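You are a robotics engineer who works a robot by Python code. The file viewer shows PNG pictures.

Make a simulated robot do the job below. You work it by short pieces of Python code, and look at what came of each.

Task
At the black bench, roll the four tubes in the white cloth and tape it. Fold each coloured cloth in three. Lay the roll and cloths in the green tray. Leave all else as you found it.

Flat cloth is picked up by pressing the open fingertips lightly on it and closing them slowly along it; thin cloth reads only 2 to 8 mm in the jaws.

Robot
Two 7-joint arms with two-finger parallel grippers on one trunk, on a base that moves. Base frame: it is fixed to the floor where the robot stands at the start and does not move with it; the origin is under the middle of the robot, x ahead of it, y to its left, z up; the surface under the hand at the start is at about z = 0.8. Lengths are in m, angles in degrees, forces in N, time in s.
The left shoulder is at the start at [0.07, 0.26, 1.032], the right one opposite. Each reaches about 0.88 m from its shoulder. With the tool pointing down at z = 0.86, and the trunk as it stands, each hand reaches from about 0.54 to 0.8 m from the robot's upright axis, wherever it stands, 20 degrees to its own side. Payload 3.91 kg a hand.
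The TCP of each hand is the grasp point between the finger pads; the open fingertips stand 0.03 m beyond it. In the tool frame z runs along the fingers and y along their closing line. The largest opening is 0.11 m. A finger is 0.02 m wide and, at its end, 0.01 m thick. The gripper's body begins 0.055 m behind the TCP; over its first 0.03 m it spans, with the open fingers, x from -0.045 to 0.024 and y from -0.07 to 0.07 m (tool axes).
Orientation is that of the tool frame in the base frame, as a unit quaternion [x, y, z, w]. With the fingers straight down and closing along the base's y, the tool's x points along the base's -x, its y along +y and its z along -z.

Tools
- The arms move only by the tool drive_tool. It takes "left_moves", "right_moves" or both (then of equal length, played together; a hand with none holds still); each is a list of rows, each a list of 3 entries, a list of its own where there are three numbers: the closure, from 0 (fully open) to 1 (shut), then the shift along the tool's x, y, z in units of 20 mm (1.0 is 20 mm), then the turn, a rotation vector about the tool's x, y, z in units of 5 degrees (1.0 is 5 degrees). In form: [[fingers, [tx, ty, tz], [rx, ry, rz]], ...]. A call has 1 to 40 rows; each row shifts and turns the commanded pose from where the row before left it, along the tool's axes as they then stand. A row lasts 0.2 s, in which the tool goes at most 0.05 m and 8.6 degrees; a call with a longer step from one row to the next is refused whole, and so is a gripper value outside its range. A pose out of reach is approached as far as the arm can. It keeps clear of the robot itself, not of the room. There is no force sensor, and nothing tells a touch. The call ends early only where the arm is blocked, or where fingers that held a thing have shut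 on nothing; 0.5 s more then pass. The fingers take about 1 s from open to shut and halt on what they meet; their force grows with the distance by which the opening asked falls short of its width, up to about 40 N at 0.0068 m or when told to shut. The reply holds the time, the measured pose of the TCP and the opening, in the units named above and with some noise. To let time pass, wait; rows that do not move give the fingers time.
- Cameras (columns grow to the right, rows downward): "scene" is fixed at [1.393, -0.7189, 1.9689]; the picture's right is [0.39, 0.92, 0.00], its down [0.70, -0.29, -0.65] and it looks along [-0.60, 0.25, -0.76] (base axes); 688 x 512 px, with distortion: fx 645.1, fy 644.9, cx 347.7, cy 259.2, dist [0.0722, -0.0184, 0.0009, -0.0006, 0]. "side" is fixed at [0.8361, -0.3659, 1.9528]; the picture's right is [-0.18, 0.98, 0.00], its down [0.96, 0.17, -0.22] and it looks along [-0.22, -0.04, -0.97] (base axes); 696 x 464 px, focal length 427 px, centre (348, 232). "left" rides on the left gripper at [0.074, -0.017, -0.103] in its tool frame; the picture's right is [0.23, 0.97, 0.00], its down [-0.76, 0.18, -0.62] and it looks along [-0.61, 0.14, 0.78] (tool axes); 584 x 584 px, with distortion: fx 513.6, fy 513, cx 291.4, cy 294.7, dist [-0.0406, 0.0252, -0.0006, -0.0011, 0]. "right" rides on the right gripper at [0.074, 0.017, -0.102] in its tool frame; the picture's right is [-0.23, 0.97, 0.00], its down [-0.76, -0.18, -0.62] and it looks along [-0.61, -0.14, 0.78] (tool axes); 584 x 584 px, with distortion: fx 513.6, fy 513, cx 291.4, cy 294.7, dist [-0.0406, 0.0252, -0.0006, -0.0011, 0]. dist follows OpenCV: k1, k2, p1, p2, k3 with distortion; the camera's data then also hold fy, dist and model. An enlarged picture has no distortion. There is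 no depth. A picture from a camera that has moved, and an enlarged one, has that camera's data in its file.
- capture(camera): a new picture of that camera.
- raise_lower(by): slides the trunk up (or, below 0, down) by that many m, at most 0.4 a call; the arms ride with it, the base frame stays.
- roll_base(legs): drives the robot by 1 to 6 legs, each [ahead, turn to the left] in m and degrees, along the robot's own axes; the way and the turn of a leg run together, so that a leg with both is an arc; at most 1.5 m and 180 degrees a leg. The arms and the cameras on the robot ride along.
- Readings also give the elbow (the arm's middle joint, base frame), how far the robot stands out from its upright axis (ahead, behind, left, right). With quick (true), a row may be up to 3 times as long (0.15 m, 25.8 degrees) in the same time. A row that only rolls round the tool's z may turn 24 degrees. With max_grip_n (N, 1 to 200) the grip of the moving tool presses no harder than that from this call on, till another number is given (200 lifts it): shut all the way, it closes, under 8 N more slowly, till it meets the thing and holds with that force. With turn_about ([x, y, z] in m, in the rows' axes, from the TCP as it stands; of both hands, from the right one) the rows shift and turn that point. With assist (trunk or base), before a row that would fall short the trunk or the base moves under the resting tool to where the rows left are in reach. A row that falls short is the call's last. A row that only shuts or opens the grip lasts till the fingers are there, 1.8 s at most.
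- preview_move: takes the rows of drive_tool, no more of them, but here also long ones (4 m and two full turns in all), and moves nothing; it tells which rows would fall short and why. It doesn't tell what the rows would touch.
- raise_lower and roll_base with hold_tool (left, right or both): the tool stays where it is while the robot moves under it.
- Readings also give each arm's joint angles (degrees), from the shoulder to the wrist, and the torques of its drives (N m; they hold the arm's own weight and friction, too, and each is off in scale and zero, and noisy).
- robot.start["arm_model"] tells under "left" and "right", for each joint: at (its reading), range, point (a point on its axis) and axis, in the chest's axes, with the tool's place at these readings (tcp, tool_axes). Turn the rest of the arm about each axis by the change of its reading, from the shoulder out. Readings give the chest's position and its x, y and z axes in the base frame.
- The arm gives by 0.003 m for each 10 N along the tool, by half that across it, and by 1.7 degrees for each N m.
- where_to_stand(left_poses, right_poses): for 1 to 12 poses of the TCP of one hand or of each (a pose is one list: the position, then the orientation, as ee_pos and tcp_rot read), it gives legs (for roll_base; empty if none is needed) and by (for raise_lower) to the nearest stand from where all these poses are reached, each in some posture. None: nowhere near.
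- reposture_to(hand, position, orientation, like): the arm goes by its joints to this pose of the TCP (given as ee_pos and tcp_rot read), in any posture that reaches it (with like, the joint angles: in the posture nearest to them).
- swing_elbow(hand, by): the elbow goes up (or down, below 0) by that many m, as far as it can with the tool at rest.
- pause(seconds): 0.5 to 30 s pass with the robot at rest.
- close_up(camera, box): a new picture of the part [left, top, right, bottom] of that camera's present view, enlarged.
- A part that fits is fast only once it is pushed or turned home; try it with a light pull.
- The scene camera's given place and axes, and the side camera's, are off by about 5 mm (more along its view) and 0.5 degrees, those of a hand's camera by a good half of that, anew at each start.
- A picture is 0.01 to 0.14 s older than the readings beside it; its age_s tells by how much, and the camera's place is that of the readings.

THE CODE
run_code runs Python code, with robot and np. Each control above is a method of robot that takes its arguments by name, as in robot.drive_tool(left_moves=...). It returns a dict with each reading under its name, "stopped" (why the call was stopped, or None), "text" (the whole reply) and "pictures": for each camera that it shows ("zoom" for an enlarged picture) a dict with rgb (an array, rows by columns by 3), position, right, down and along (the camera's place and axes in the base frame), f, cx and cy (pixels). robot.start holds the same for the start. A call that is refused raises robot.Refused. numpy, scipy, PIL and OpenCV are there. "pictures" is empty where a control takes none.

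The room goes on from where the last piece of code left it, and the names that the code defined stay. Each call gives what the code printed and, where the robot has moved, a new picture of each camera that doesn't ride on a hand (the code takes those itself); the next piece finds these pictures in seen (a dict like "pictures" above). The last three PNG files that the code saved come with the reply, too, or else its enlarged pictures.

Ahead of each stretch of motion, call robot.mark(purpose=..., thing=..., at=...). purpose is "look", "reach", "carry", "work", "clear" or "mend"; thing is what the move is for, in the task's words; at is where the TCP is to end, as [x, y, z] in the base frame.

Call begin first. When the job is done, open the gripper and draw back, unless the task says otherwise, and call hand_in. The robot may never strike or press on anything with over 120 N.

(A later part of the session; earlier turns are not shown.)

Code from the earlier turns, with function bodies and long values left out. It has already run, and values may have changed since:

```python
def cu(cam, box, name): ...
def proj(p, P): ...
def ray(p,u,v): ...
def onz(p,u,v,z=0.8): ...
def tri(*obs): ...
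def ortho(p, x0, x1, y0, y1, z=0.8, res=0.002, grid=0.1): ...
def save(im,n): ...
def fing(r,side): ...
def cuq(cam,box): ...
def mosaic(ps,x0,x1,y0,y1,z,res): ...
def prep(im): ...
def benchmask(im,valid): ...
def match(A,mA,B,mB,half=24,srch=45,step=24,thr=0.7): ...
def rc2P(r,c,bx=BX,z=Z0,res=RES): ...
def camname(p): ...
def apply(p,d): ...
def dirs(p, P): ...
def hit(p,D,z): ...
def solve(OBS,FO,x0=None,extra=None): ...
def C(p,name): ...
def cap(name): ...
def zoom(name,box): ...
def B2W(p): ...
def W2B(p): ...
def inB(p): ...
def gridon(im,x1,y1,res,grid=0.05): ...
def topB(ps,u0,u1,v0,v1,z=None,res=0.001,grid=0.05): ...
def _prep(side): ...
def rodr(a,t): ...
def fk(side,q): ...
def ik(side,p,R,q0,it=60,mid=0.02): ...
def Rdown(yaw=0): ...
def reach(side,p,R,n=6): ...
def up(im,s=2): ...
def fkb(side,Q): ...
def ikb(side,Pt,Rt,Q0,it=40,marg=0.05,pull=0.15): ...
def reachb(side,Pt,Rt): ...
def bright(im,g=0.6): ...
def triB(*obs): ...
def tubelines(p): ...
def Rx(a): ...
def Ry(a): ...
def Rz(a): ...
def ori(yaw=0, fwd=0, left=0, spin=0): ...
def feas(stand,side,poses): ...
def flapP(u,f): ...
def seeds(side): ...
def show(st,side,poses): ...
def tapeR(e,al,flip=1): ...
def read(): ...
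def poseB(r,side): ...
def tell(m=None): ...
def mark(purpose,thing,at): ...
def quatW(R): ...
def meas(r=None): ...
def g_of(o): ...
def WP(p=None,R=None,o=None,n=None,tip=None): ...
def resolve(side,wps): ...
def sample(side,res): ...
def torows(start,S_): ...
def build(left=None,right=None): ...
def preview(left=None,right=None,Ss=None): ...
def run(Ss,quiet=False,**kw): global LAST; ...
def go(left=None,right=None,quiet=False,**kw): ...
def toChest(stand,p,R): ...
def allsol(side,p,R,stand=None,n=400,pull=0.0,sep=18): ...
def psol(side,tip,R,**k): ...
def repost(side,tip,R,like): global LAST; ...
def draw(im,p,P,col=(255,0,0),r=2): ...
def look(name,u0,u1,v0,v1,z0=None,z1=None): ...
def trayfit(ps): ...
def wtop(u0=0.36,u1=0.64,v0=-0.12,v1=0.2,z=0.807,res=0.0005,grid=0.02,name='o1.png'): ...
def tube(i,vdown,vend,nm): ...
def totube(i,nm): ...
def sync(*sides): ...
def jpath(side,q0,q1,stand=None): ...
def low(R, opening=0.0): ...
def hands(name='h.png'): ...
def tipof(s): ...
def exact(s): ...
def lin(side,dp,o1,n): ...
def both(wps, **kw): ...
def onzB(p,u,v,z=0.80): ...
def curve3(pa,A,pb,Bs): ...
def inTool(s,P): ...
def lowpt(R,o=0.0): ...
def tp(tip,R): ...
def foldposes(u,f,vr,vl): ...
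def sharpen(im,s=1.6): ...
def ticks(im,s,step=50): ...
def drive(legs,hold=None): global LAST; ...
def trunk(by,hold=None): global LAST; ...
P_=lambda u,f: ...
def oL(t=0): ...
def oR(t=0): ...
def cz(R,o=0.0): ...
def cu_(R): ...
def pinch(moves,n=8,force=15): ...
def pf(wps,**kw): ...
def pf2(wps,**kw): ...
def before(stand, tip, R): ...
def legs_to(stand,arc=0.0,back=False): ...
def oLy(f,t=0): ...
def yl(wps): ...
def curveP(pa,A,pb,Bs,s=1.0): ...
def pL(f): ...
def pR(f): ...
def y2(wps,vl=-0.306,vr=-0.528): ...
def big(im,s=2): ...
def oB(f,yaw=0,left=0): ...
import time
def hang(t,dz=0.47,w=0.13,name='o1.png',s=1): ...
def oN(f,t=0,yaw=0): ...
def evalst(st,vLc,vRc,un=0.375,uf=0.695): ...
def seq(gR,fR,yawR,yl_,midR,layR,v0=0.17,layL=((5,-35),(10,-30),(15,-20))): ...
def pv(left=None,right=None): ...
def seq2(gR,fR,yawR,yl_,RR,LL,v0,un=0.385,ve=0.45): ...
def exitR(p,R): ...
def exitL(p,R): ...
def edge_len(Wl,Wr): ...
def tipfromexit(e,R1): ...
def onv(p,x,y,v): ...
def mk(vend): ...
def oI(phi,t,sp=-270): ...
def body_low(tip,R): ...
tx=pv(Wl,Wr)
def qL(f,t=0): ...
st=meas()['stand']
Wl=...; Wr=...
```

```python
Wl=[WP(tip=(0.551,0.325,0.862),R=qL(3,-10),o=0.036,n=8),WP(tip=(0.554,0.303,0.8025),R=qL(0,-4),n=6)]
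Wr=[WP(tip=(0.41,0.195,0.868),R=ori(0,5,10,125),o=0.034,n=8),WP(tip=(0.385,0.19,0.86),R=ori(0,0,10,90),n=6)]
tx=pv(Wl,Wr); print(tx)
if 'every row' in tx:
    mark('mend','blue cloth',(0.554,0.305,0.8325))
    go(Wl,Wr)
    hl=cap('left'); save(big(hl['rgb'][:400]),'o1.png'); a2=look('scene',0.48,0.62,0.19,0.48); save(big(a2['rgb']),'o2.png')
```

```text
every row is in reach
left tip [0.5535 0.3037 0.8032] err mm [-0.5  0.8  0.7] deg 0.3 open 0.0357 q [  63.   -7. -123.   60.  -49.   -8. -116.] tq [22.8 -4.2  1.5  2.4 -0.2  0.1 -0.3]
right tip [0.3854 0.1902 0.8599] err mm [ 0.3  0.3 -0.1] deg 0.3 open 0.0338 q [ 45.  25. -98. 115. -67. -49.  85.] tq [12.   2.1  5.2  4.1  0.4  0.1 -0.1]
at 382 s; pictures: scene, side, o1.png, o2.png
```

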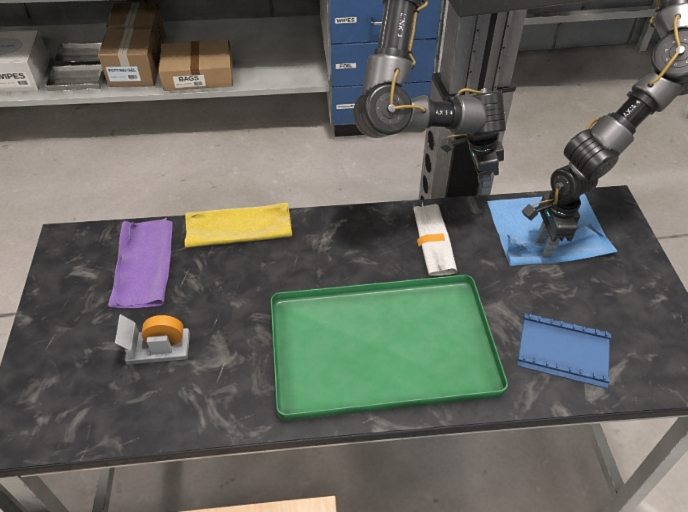

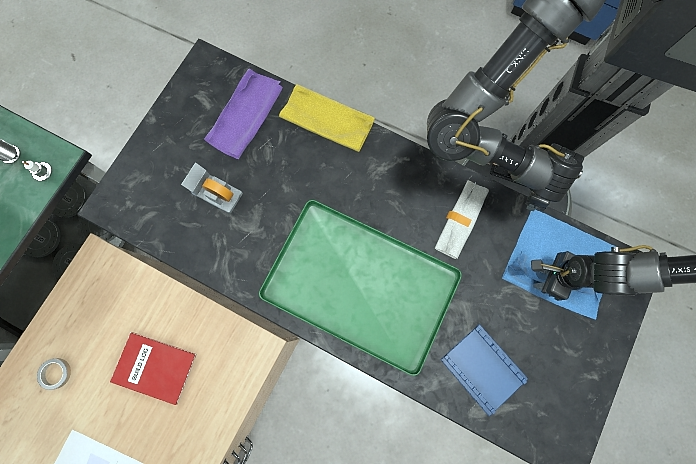

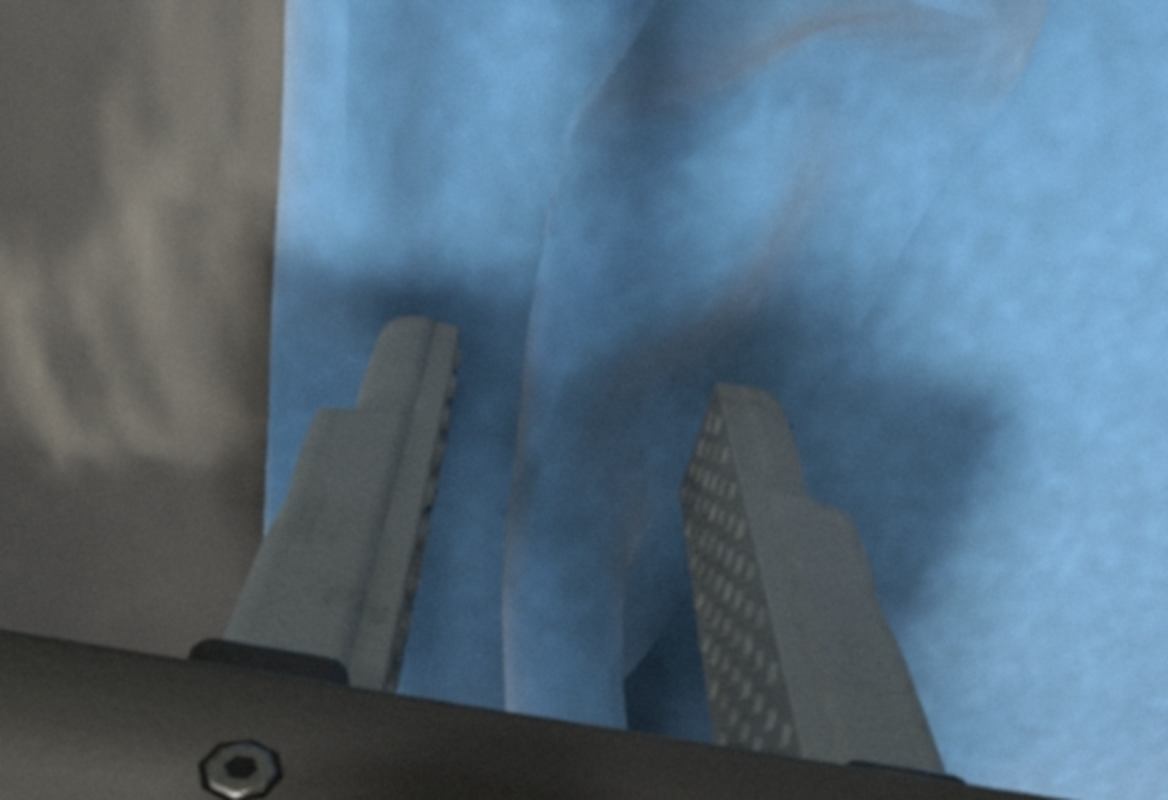

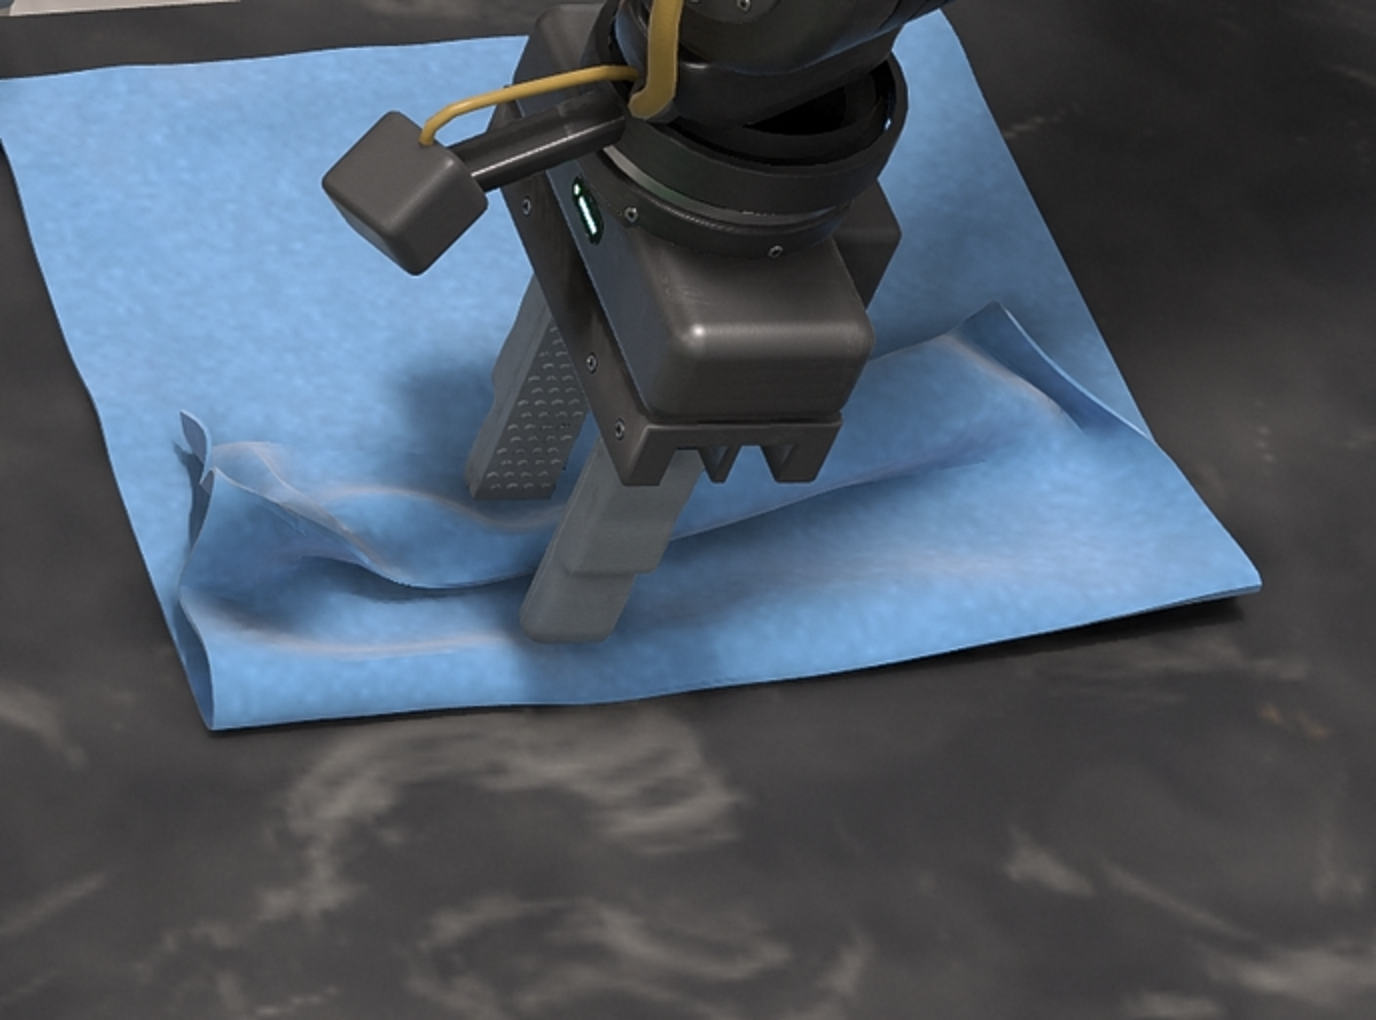

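```python
mark('mend','blue cloth',(0.531,0.305,0.832))
S1=lin('left',[0,0,-0.001],0.036,1); p,R,g=S1[-1]; g1=g_of(0.082)
S1+= [(p+np.array([-0.023,0,0])*(k+1)/7,R,g+(g1-g)*(k+1)/7) for k in range(7)]
run({'left':S1})
hl=cap('left'); save(big(hl['rgb'][:400]),'o1.png'); a2=look('scene',0.46,0.62,0.19,0.48); save(big(a2['rgb']),'o2.png')
```

```text
left tip [0.5312 0.3029 0.8029] err mm [0.2 0.1 1.4] deg 0.3 open 0.0821 q [  63.   -6. -122.   66.  -49.  -12. -113.] tq [21.1 -3.6  1.2  3.  -0.3  0.1 -0.2]
at 385 s; pictures: scene, side, o1.png, o2.png
```

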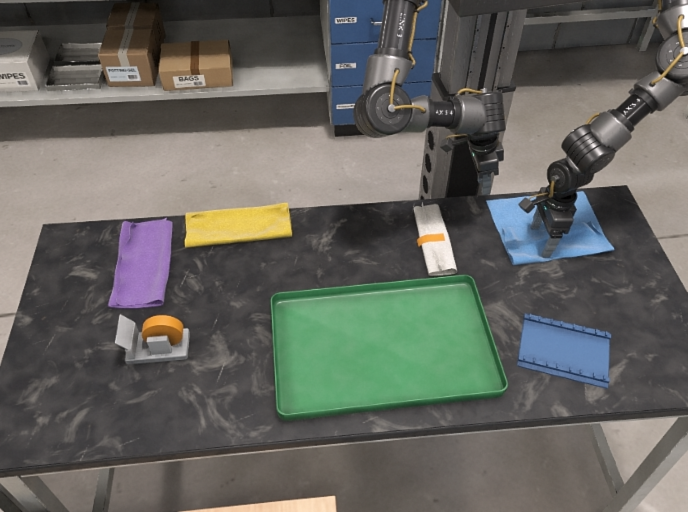

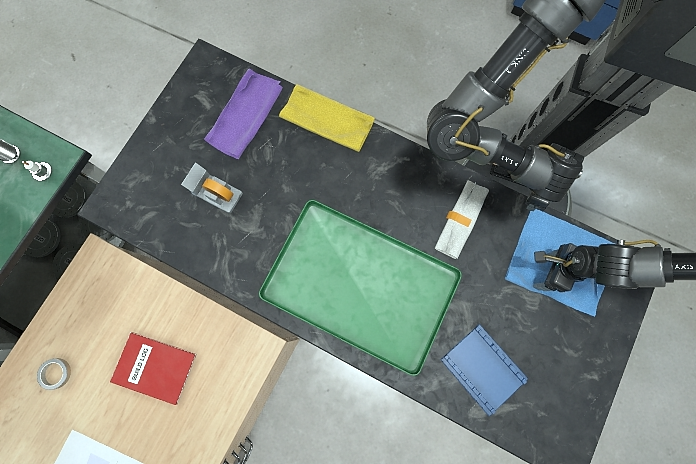

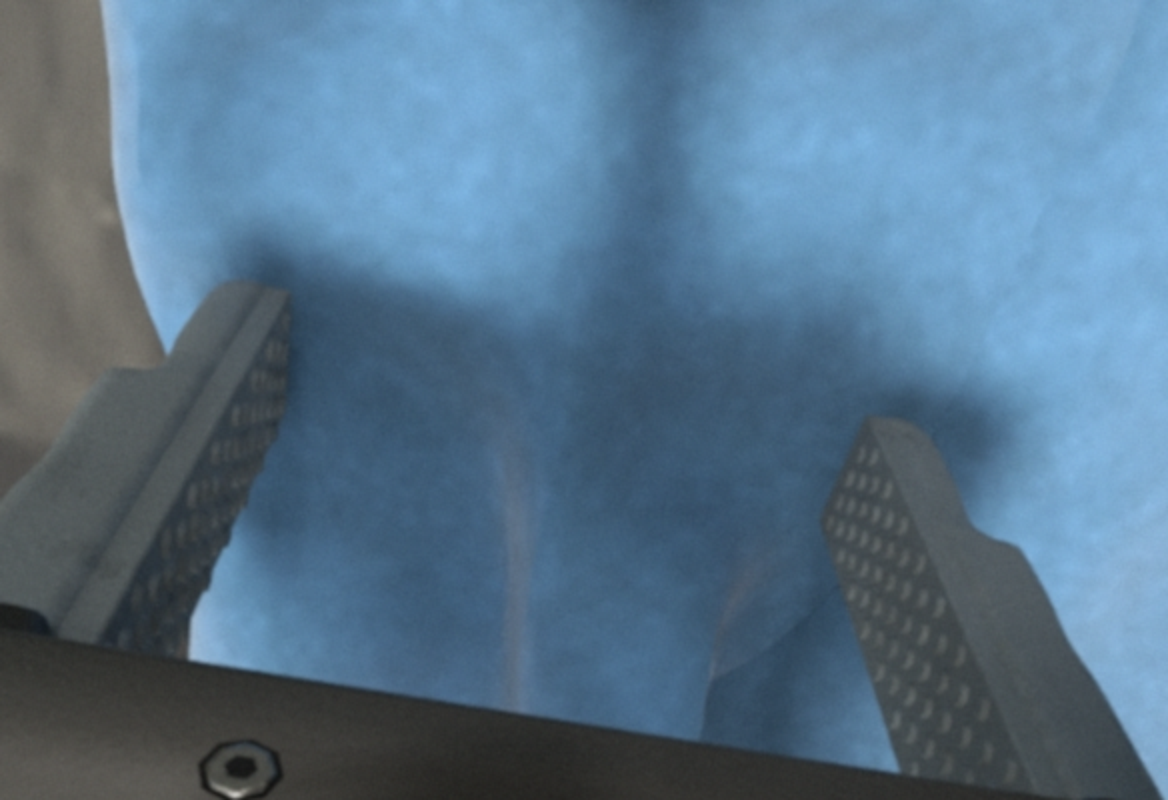

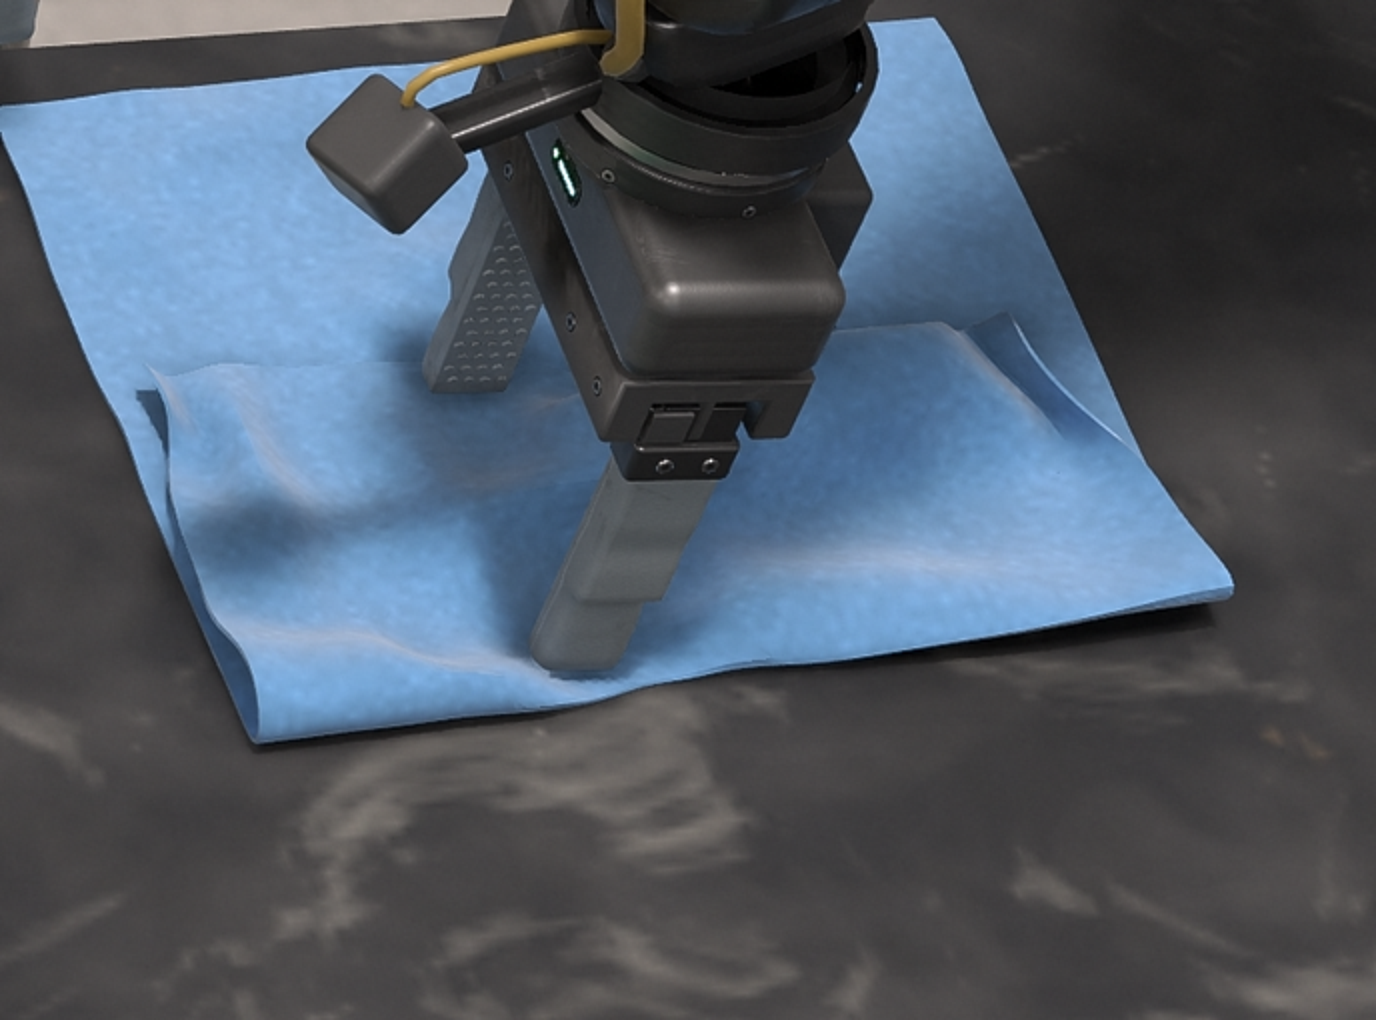

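```python
Wl=[WP(tip=(0.528,0.308,0.835),n=2),WP(tip=(0.46,0.385,0.87),R=qL(0,-5),o=0.05,n=4),WP(tip=(0.39,0.445,0.855),R=qL(0,-5),o=0.034,n=4)]
Wr=[WP(n=2),WP(tip=(0.385,0.20,0.86),R=ori(0,0,8,90),n=4),WP(tip=(0.386,0.222,0.85),R=ori(0,0,5,90),n=4)]
tx=pv(Wl,Wr); print(tx)
if 'every row' in tx:
    mark('reach','blue cloth',(0.39,0.448,0.885))
    go(Wl,Wr); time.sleep(1)
    a,b=wtop(0.32,0.66,0.16,0.52,z=0.802,res=0.0006); a2=look('scene',0.44,0.62,0.19,0.48); save(big(a2['rgb']),'o2.png'); hl,hr=hands('o3.png')
```

```text
every row is in reach
left tip [0.3894 0.4458 0.8549] err mm [-0.5  0.9 -0.1] deg 0.1 open 0.0524 q [  66.   22. -125.  112.  -49.  -36. -104.] tq [19.2  0.2  1.5  5.  -0.1  0.2 -0.4]
right tip [0.386  0.2216 0.8496] err mm [ 0.1 -0.4 -0.4] deg 0.3 open 0.0338 q [  50.   14. -106.  107.  -71.  -45.   97.] tq [13.4  0.2  6.5  3.7  0.3 -0.  -0.1]
at 388 s; pictures: scene, side, o1.png, o2.png, o3.png
```

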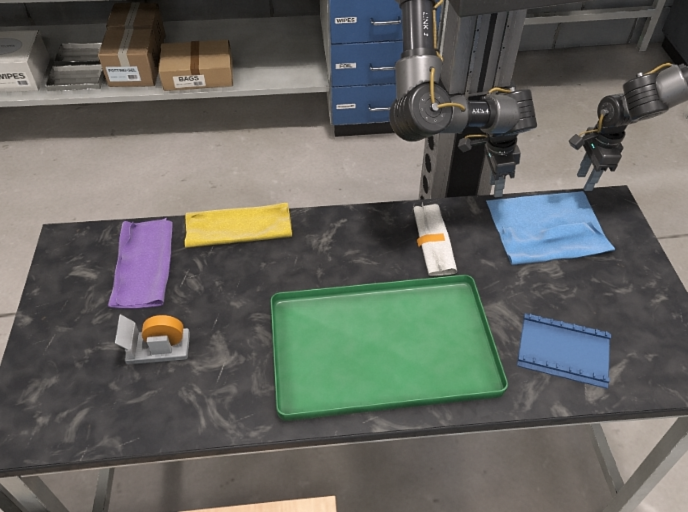

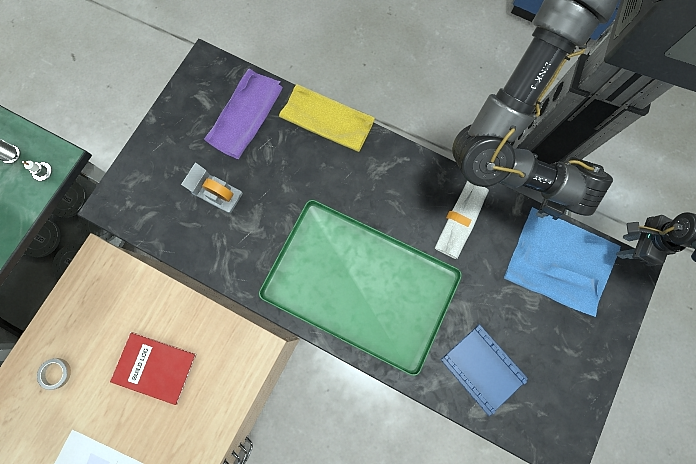

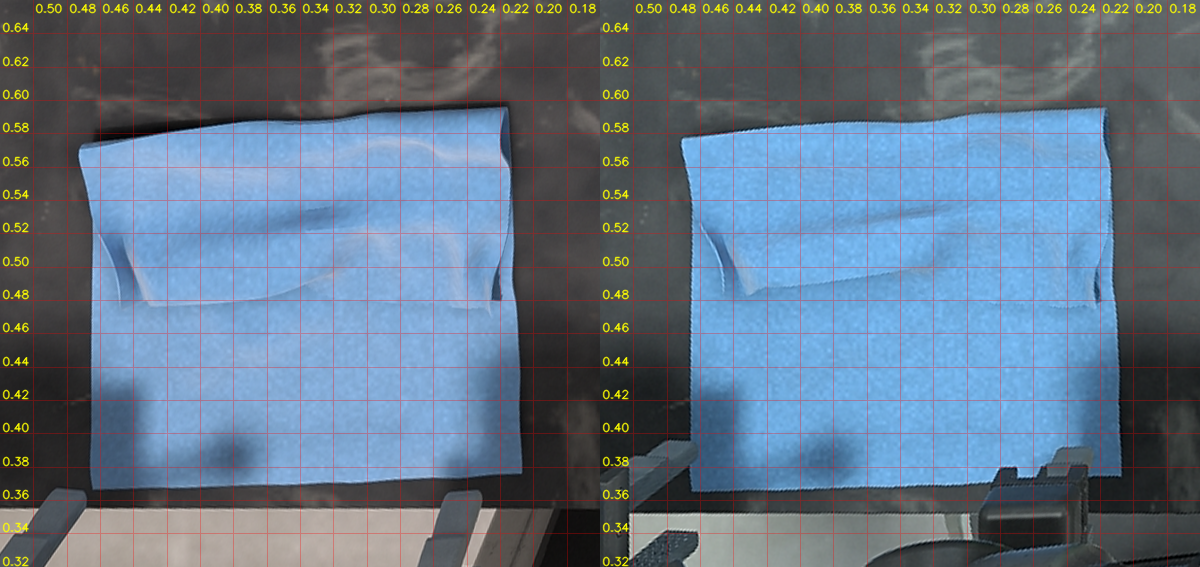

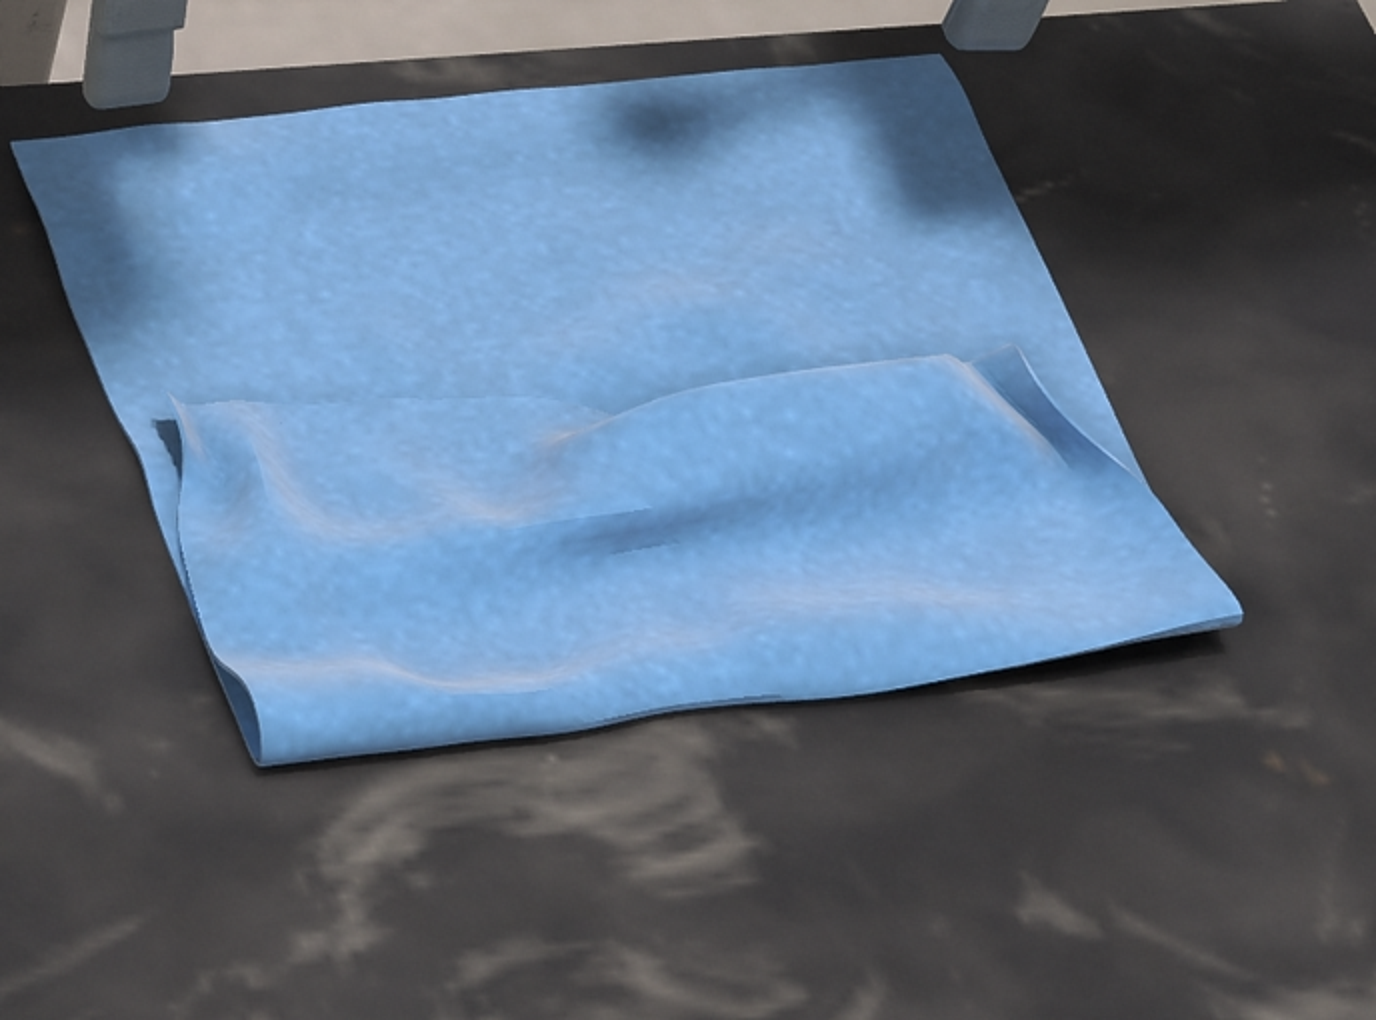

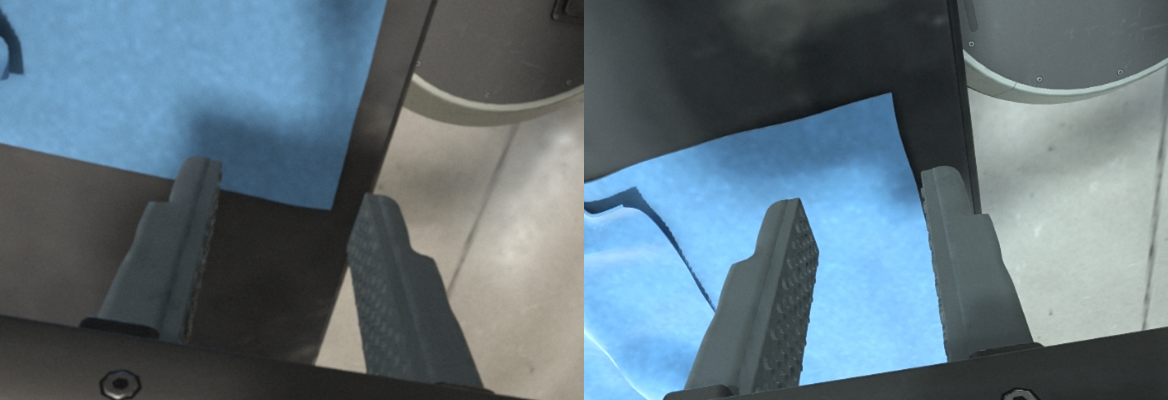

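```python
print(onzB(hl,331,210,0.8005),onzB(hl,355,110,0.8005),onzB(hr,892-584,93,0.8005),onzB(hr,915-584,170,0.8005))
Rl=qL(0,-4); Rr_=ori(0,0,4,90)
Wl=[WP(tip=(0.3805,0.447,0.822),R=Rl,o=0.032,n=4),WP(tip=(0.3805,0.447,cz(Rl)),n=3)]
Wr=[WP(tip=(0.389,0.226,0.822),R=Rr_,o=0.032,n=4),WP(tip=(0.389,0.226,cz(Rr_)),n=3)]
tx=pv(Wl+[WP(tip=(0.395,0.447,0.80),n=2),WP(tip=(0.42,0.447,0.856),R=qL(-4,-4),n=3),WP(tip=(0.475,0.448,0.88),R=qL(-12,-4),n=3),WP(tip=(0.535,0.45,0.825),R=qL(-25,-4),n=5)],
      Wr+[WP(tip=(0.404,0.226,0.80),n=2),WP(tip=(0.428,0.227,0.854),R=ori(0,-4,4,90),n=3),WP(tip=(0.48,0.228,0.876),R=ori(0,-12,4,90),n=3),WP(tip=(0.538,0.23,0.823),R=ori(0,-25,4,90),n=5)]); print(tx)
if 'every row' in tx:
    mark('reach','blue cloth',(0.3805,0.449,0.8295))
    go(Wl,Wr); hands('o3.png')
```

```text
[0.3639 0.4653 0.8005] [0.3659 0.4247 0.8005] [0.3719 0.2071 0.8005] [0.3695 0.2383 0.8005]
every row is in reach
left tip [0.3802 0.4479 0.802 ] err mm [-0.5  0.8  2.5] deg 0.4 open 0.0312 q [  57.   22. -123.  103.  -45.  -38. -113.] tq [15.8 -1.2  0.1  4.   0.1  0.4 -0.4]
right tip [0.3893 0.2261 0.8013] err mm [0.1 0.2 1.8] deg 0.6 open 0.0319 q [  46.   13. -107.   97.  -62.  -46.   85.] tq [11.1 -0.4  3.9  2.8  0.1  0.3 -0. ]
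at 390 s; pictures: scene, side, o3.png
```

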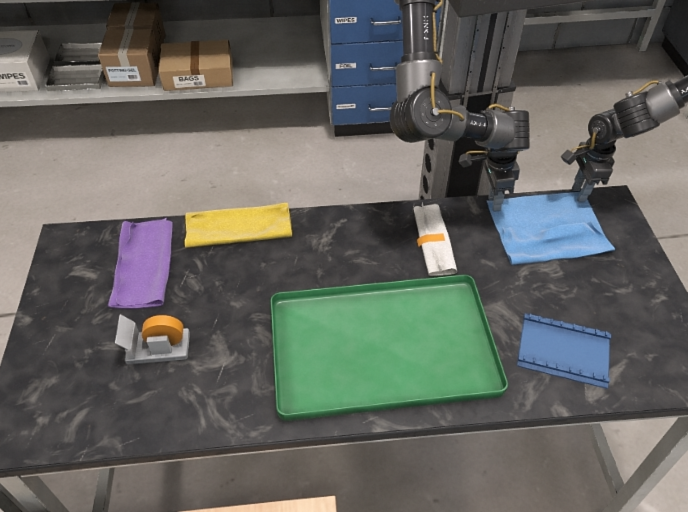

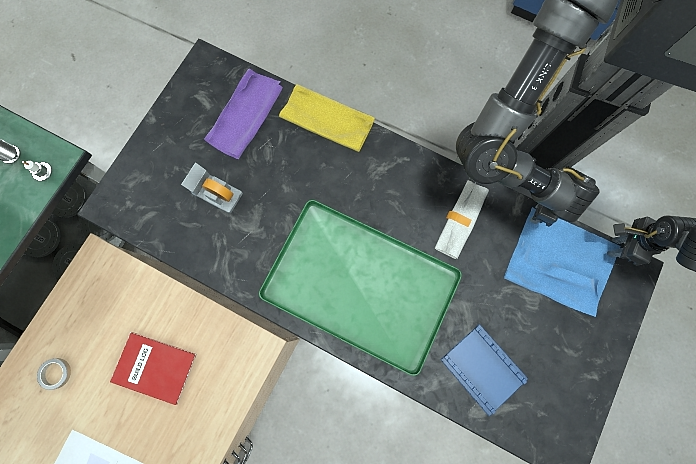

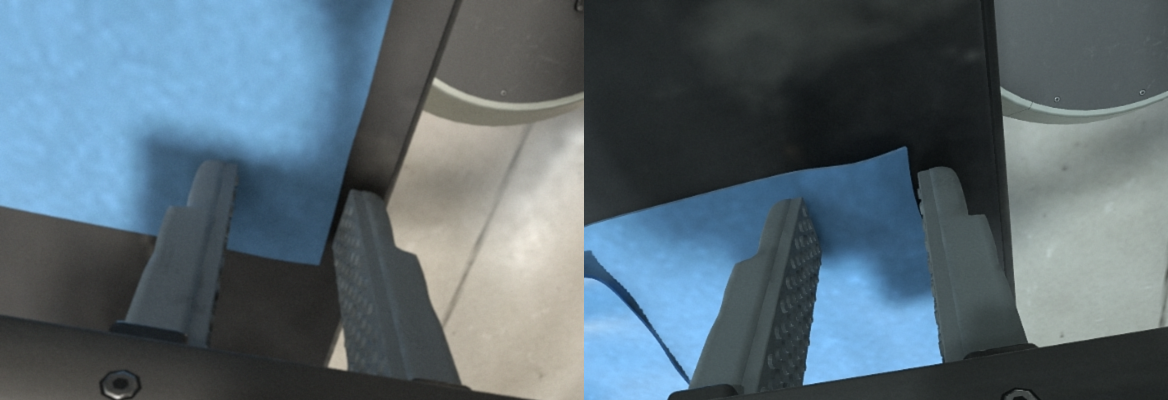

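```python
o=pinch({'left':[0.0145,0,0],'right':[0.0145,0,0]},n=7,force=12); print(o)
if min(o.values())>0.0012:
    Wl=[WP(tip=(0.415,0.447,0.852),R=qL(-4,-4),n=4),WP(tip=(0.472,0.448,0.878),R=qL(-12,-4),n=4),WP(tip=(0.512,0.449,0.858),R=qL(-20,-4),n=3),WP(tip=(0.528,0.45,0.828),R=qL(-25,-4),n=3)]
    Wr=[WP(tip=(0.423,0.227,0.85),R=ori(0,-4,4,90),n=4),WP(tip=(0.478,0.228,0.874),R=ori(0,-12,4,90),n=4),WP(tip=(0.516,0.229,0.855),R=ori(0,-20,4,90),n=3),WP(tip=(0.532,0.23,0.825),R=ori(0,-25,4,90),n=3)]
    tx=pv(Wl,Wr); print(tx)
    if 'every row' in tx:
        mark('work','blue cloth',(0.541,0.452,0.855))
        go(Wl,Wr); time.sleep(1)
a,b=wtop(0.32,0.66,0.16,0.52,z=0.805,res=0.0006); a2=look('scene',0.44,0.62,0.19,0.48); save(big(a2['rgb']),'o2.png'); hl,hr=hands('o3.png')
```

```text
left tip [0.3948 0.4473 0.8022] err mm [-0.3  0.3  2.7] deg 0.2 open 0.0023 q [  58.   22. -122.  101.  -45.  -35. -114.] tq [16.8  0.1 -0.   3.7 -0.   0.3 -0.3]
right tip [0.4035 0.2264 0.8015] err mm [-0.2  0.5  2. ] deg 0.4 open 0.0027 q [  47.   13. -106.   96.  -61.  -44.   83.] tq [12.1  1.3  4.3  2.4  0.1  0.1 -0.1]
{'left': 0.0023, 'right': 0.0027}
every row is in reach
left tip [0.5278 0.4507 0.8276] err mm [-0.2  0.7 -0.4] deg 0.2 open 0.0027 q [  66.    1. -125.   47.  -63.   24. -136.] tq [25.5 -2.4  0.3  0.7 -0.7  0.4 -0.3]
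right tip [0.5316 0.2299 0.8248] err mm [-0.6 -0.1 -0.1] deg 0.4 open 0.0027 q [  58.    2. -102.   48.  -71.    7.   51.] tq [20.2 -0.2  5.8  1.1 -0.3  0.3  0. ]
at 396 s; pictures: scene, side, o1.png, o2.png, o3.png
```

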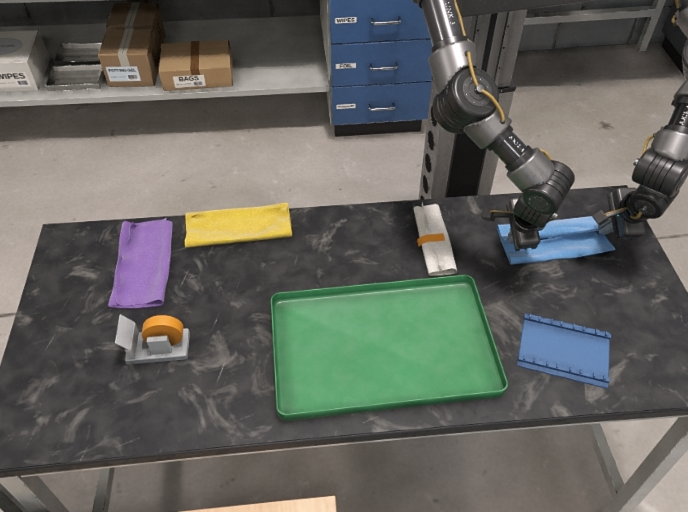

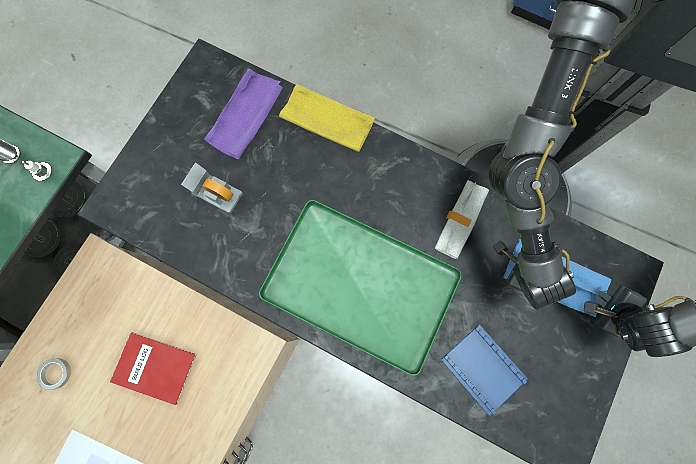

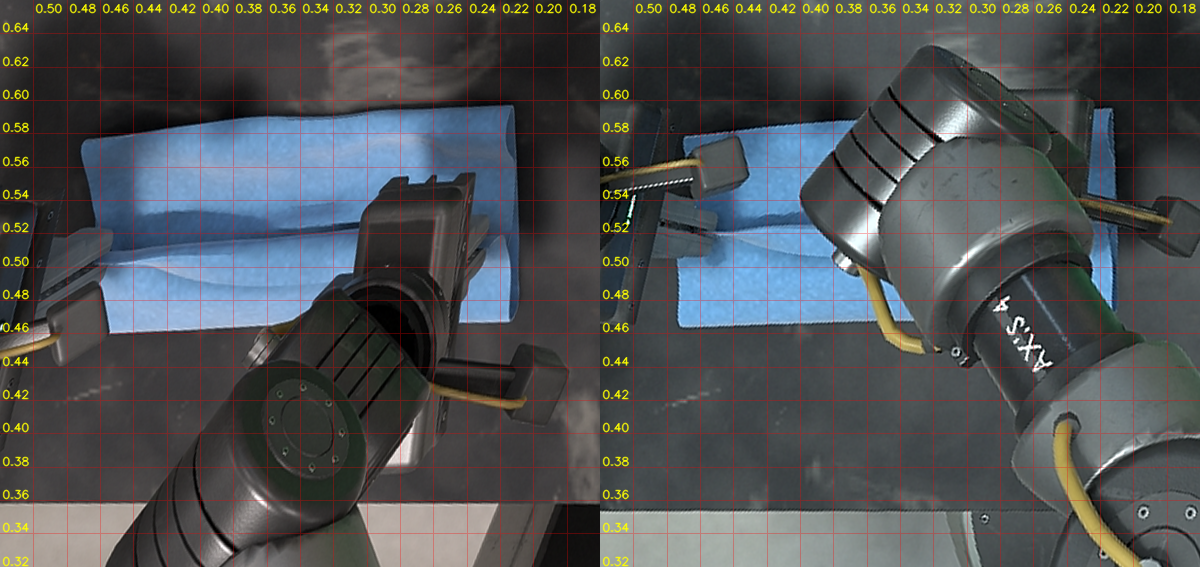

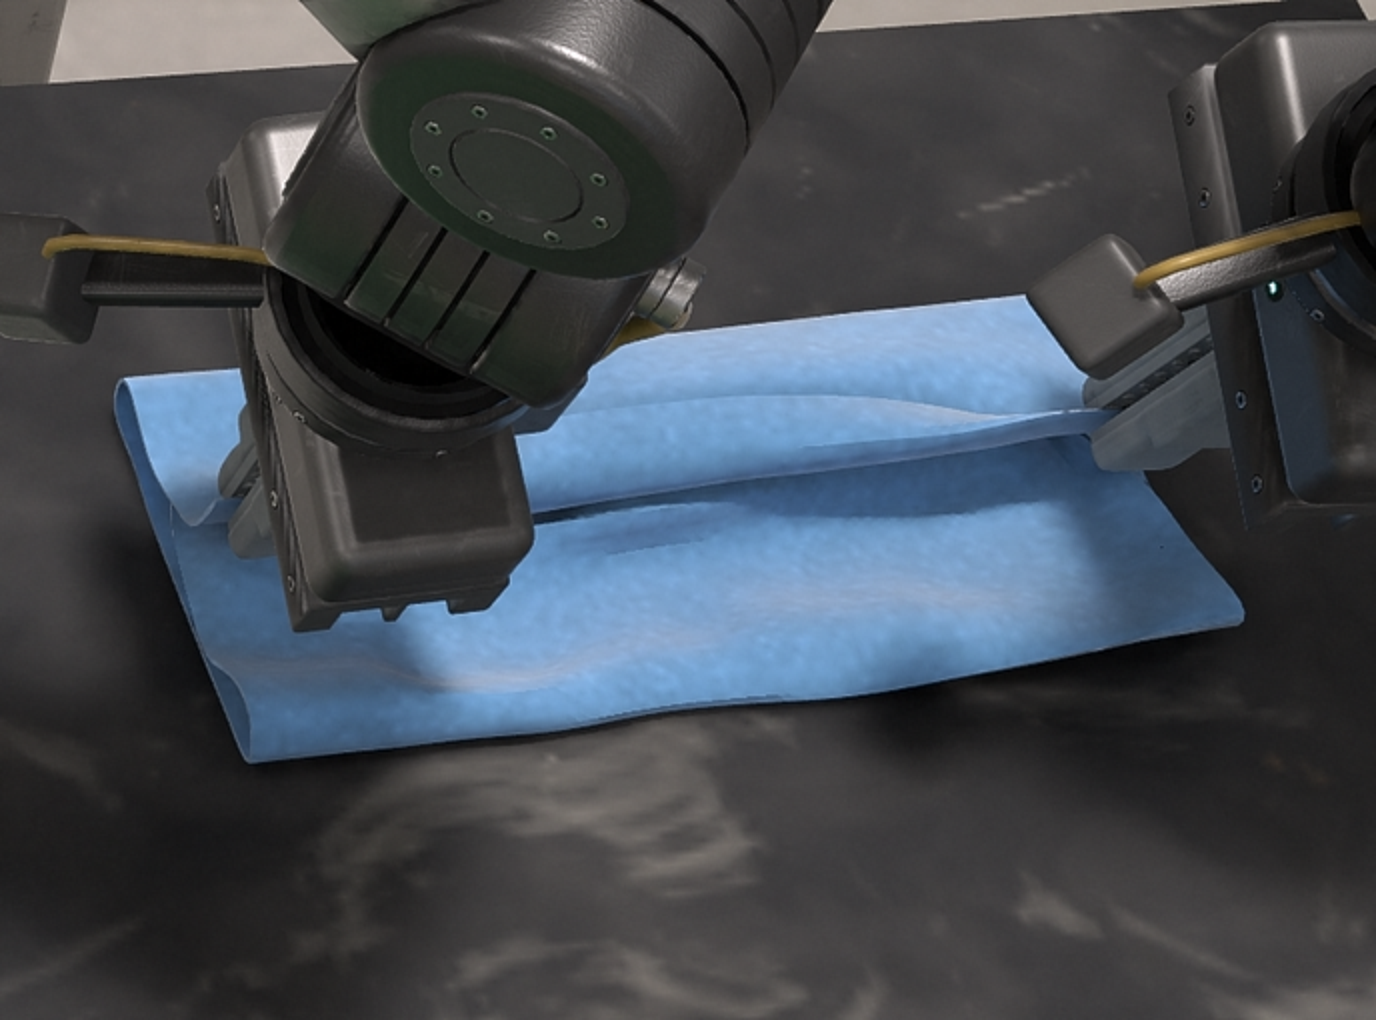

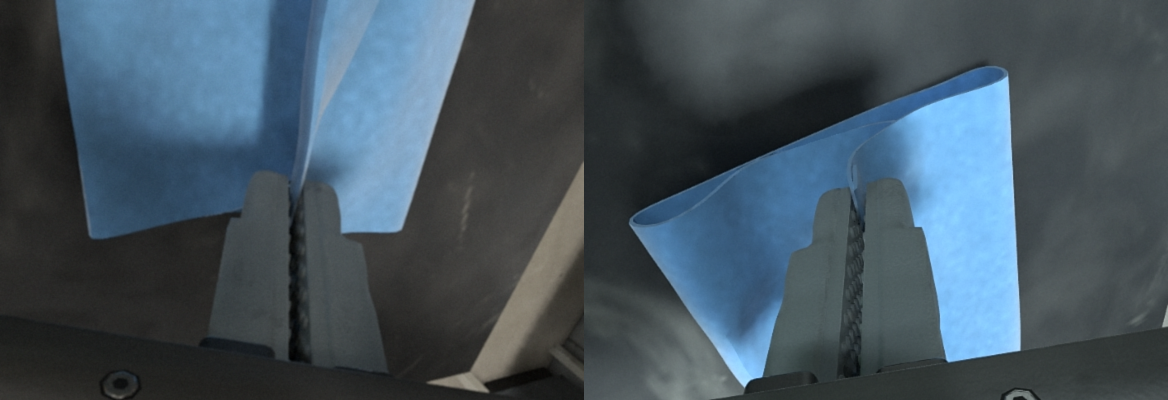

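```python
Wl=[WP(tip=(0.549,0.451,0.821),R=qL(-28,-4),n=4),WP(tip=(0.550,0.451,0.822),o=0.022,n=3),WP(n=1),WP(tip=(0.585,0.451,0.826),R=qL(-18,-4),n=3),WP(tip=(0.595,0.452,0.862),R=qL(-8,-4),o=0.03,n=3)]
Wr=[WP(tip=(0.556,0.230,0.816),R=ori(0,-30,4,90),n=4),WP(tip=(0.557,0.230,0.818),o=0.022,n=3),WP(n=1),WP(tip=(0.594,0.23,0.824),R=ori(0,-18,4,90),n=3),WP(tip=(0.603,0.228,0.862),R=ori(0,-8,4,90),o=0.03,n=3)]
tx=pv(Wl,Wr); print(tx)
if 'every row' in tx:
    Ss=build(Wl,Wr)
    mark('work','blue cloth',(0.563,0.453,0.847)); ok=run({s:x[:4] for s,x in Ss.items()},quiet=True)
    mark('clear','blue cloth',(0.599,0.454,0.892)); ok=ok and run({s:x[4:] for s,x in Ss.items()})
    time.sleep(1)
a,b=wtop(0.40,0.66,0.16,0.52,z=0.805,res=0.0006); a2=look('scene',0.44,0.62,0.19,0.48); save(big(a2['rgb']),'o2.png'); hl,hr=hands('o3.png')
```

```text
every row is in reach
left tip [0.5956 0.4531 0.8618] err mm [ 0.6  1.1 -0.2] deg 0.2 open 0.0304 q [  72.    9. -118.   64.  -56.    6. -129.] tq [26.1 -2.1  1.7  1.2 -0.4  0.4 -0.3]
right tip [0.6038 0.2281 0.8626] err mm [ 0.8 -0.   0.6] deg 0.3 open 0.0304 q [  68.    8. -109.   66.  -61.   -3.   65.] tq [21.3 -0.4  6.4  0.2  0.   0.3 -0.1]
at 400 s; pictures: scene, side, o1.png, o2.png, o3.png
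```

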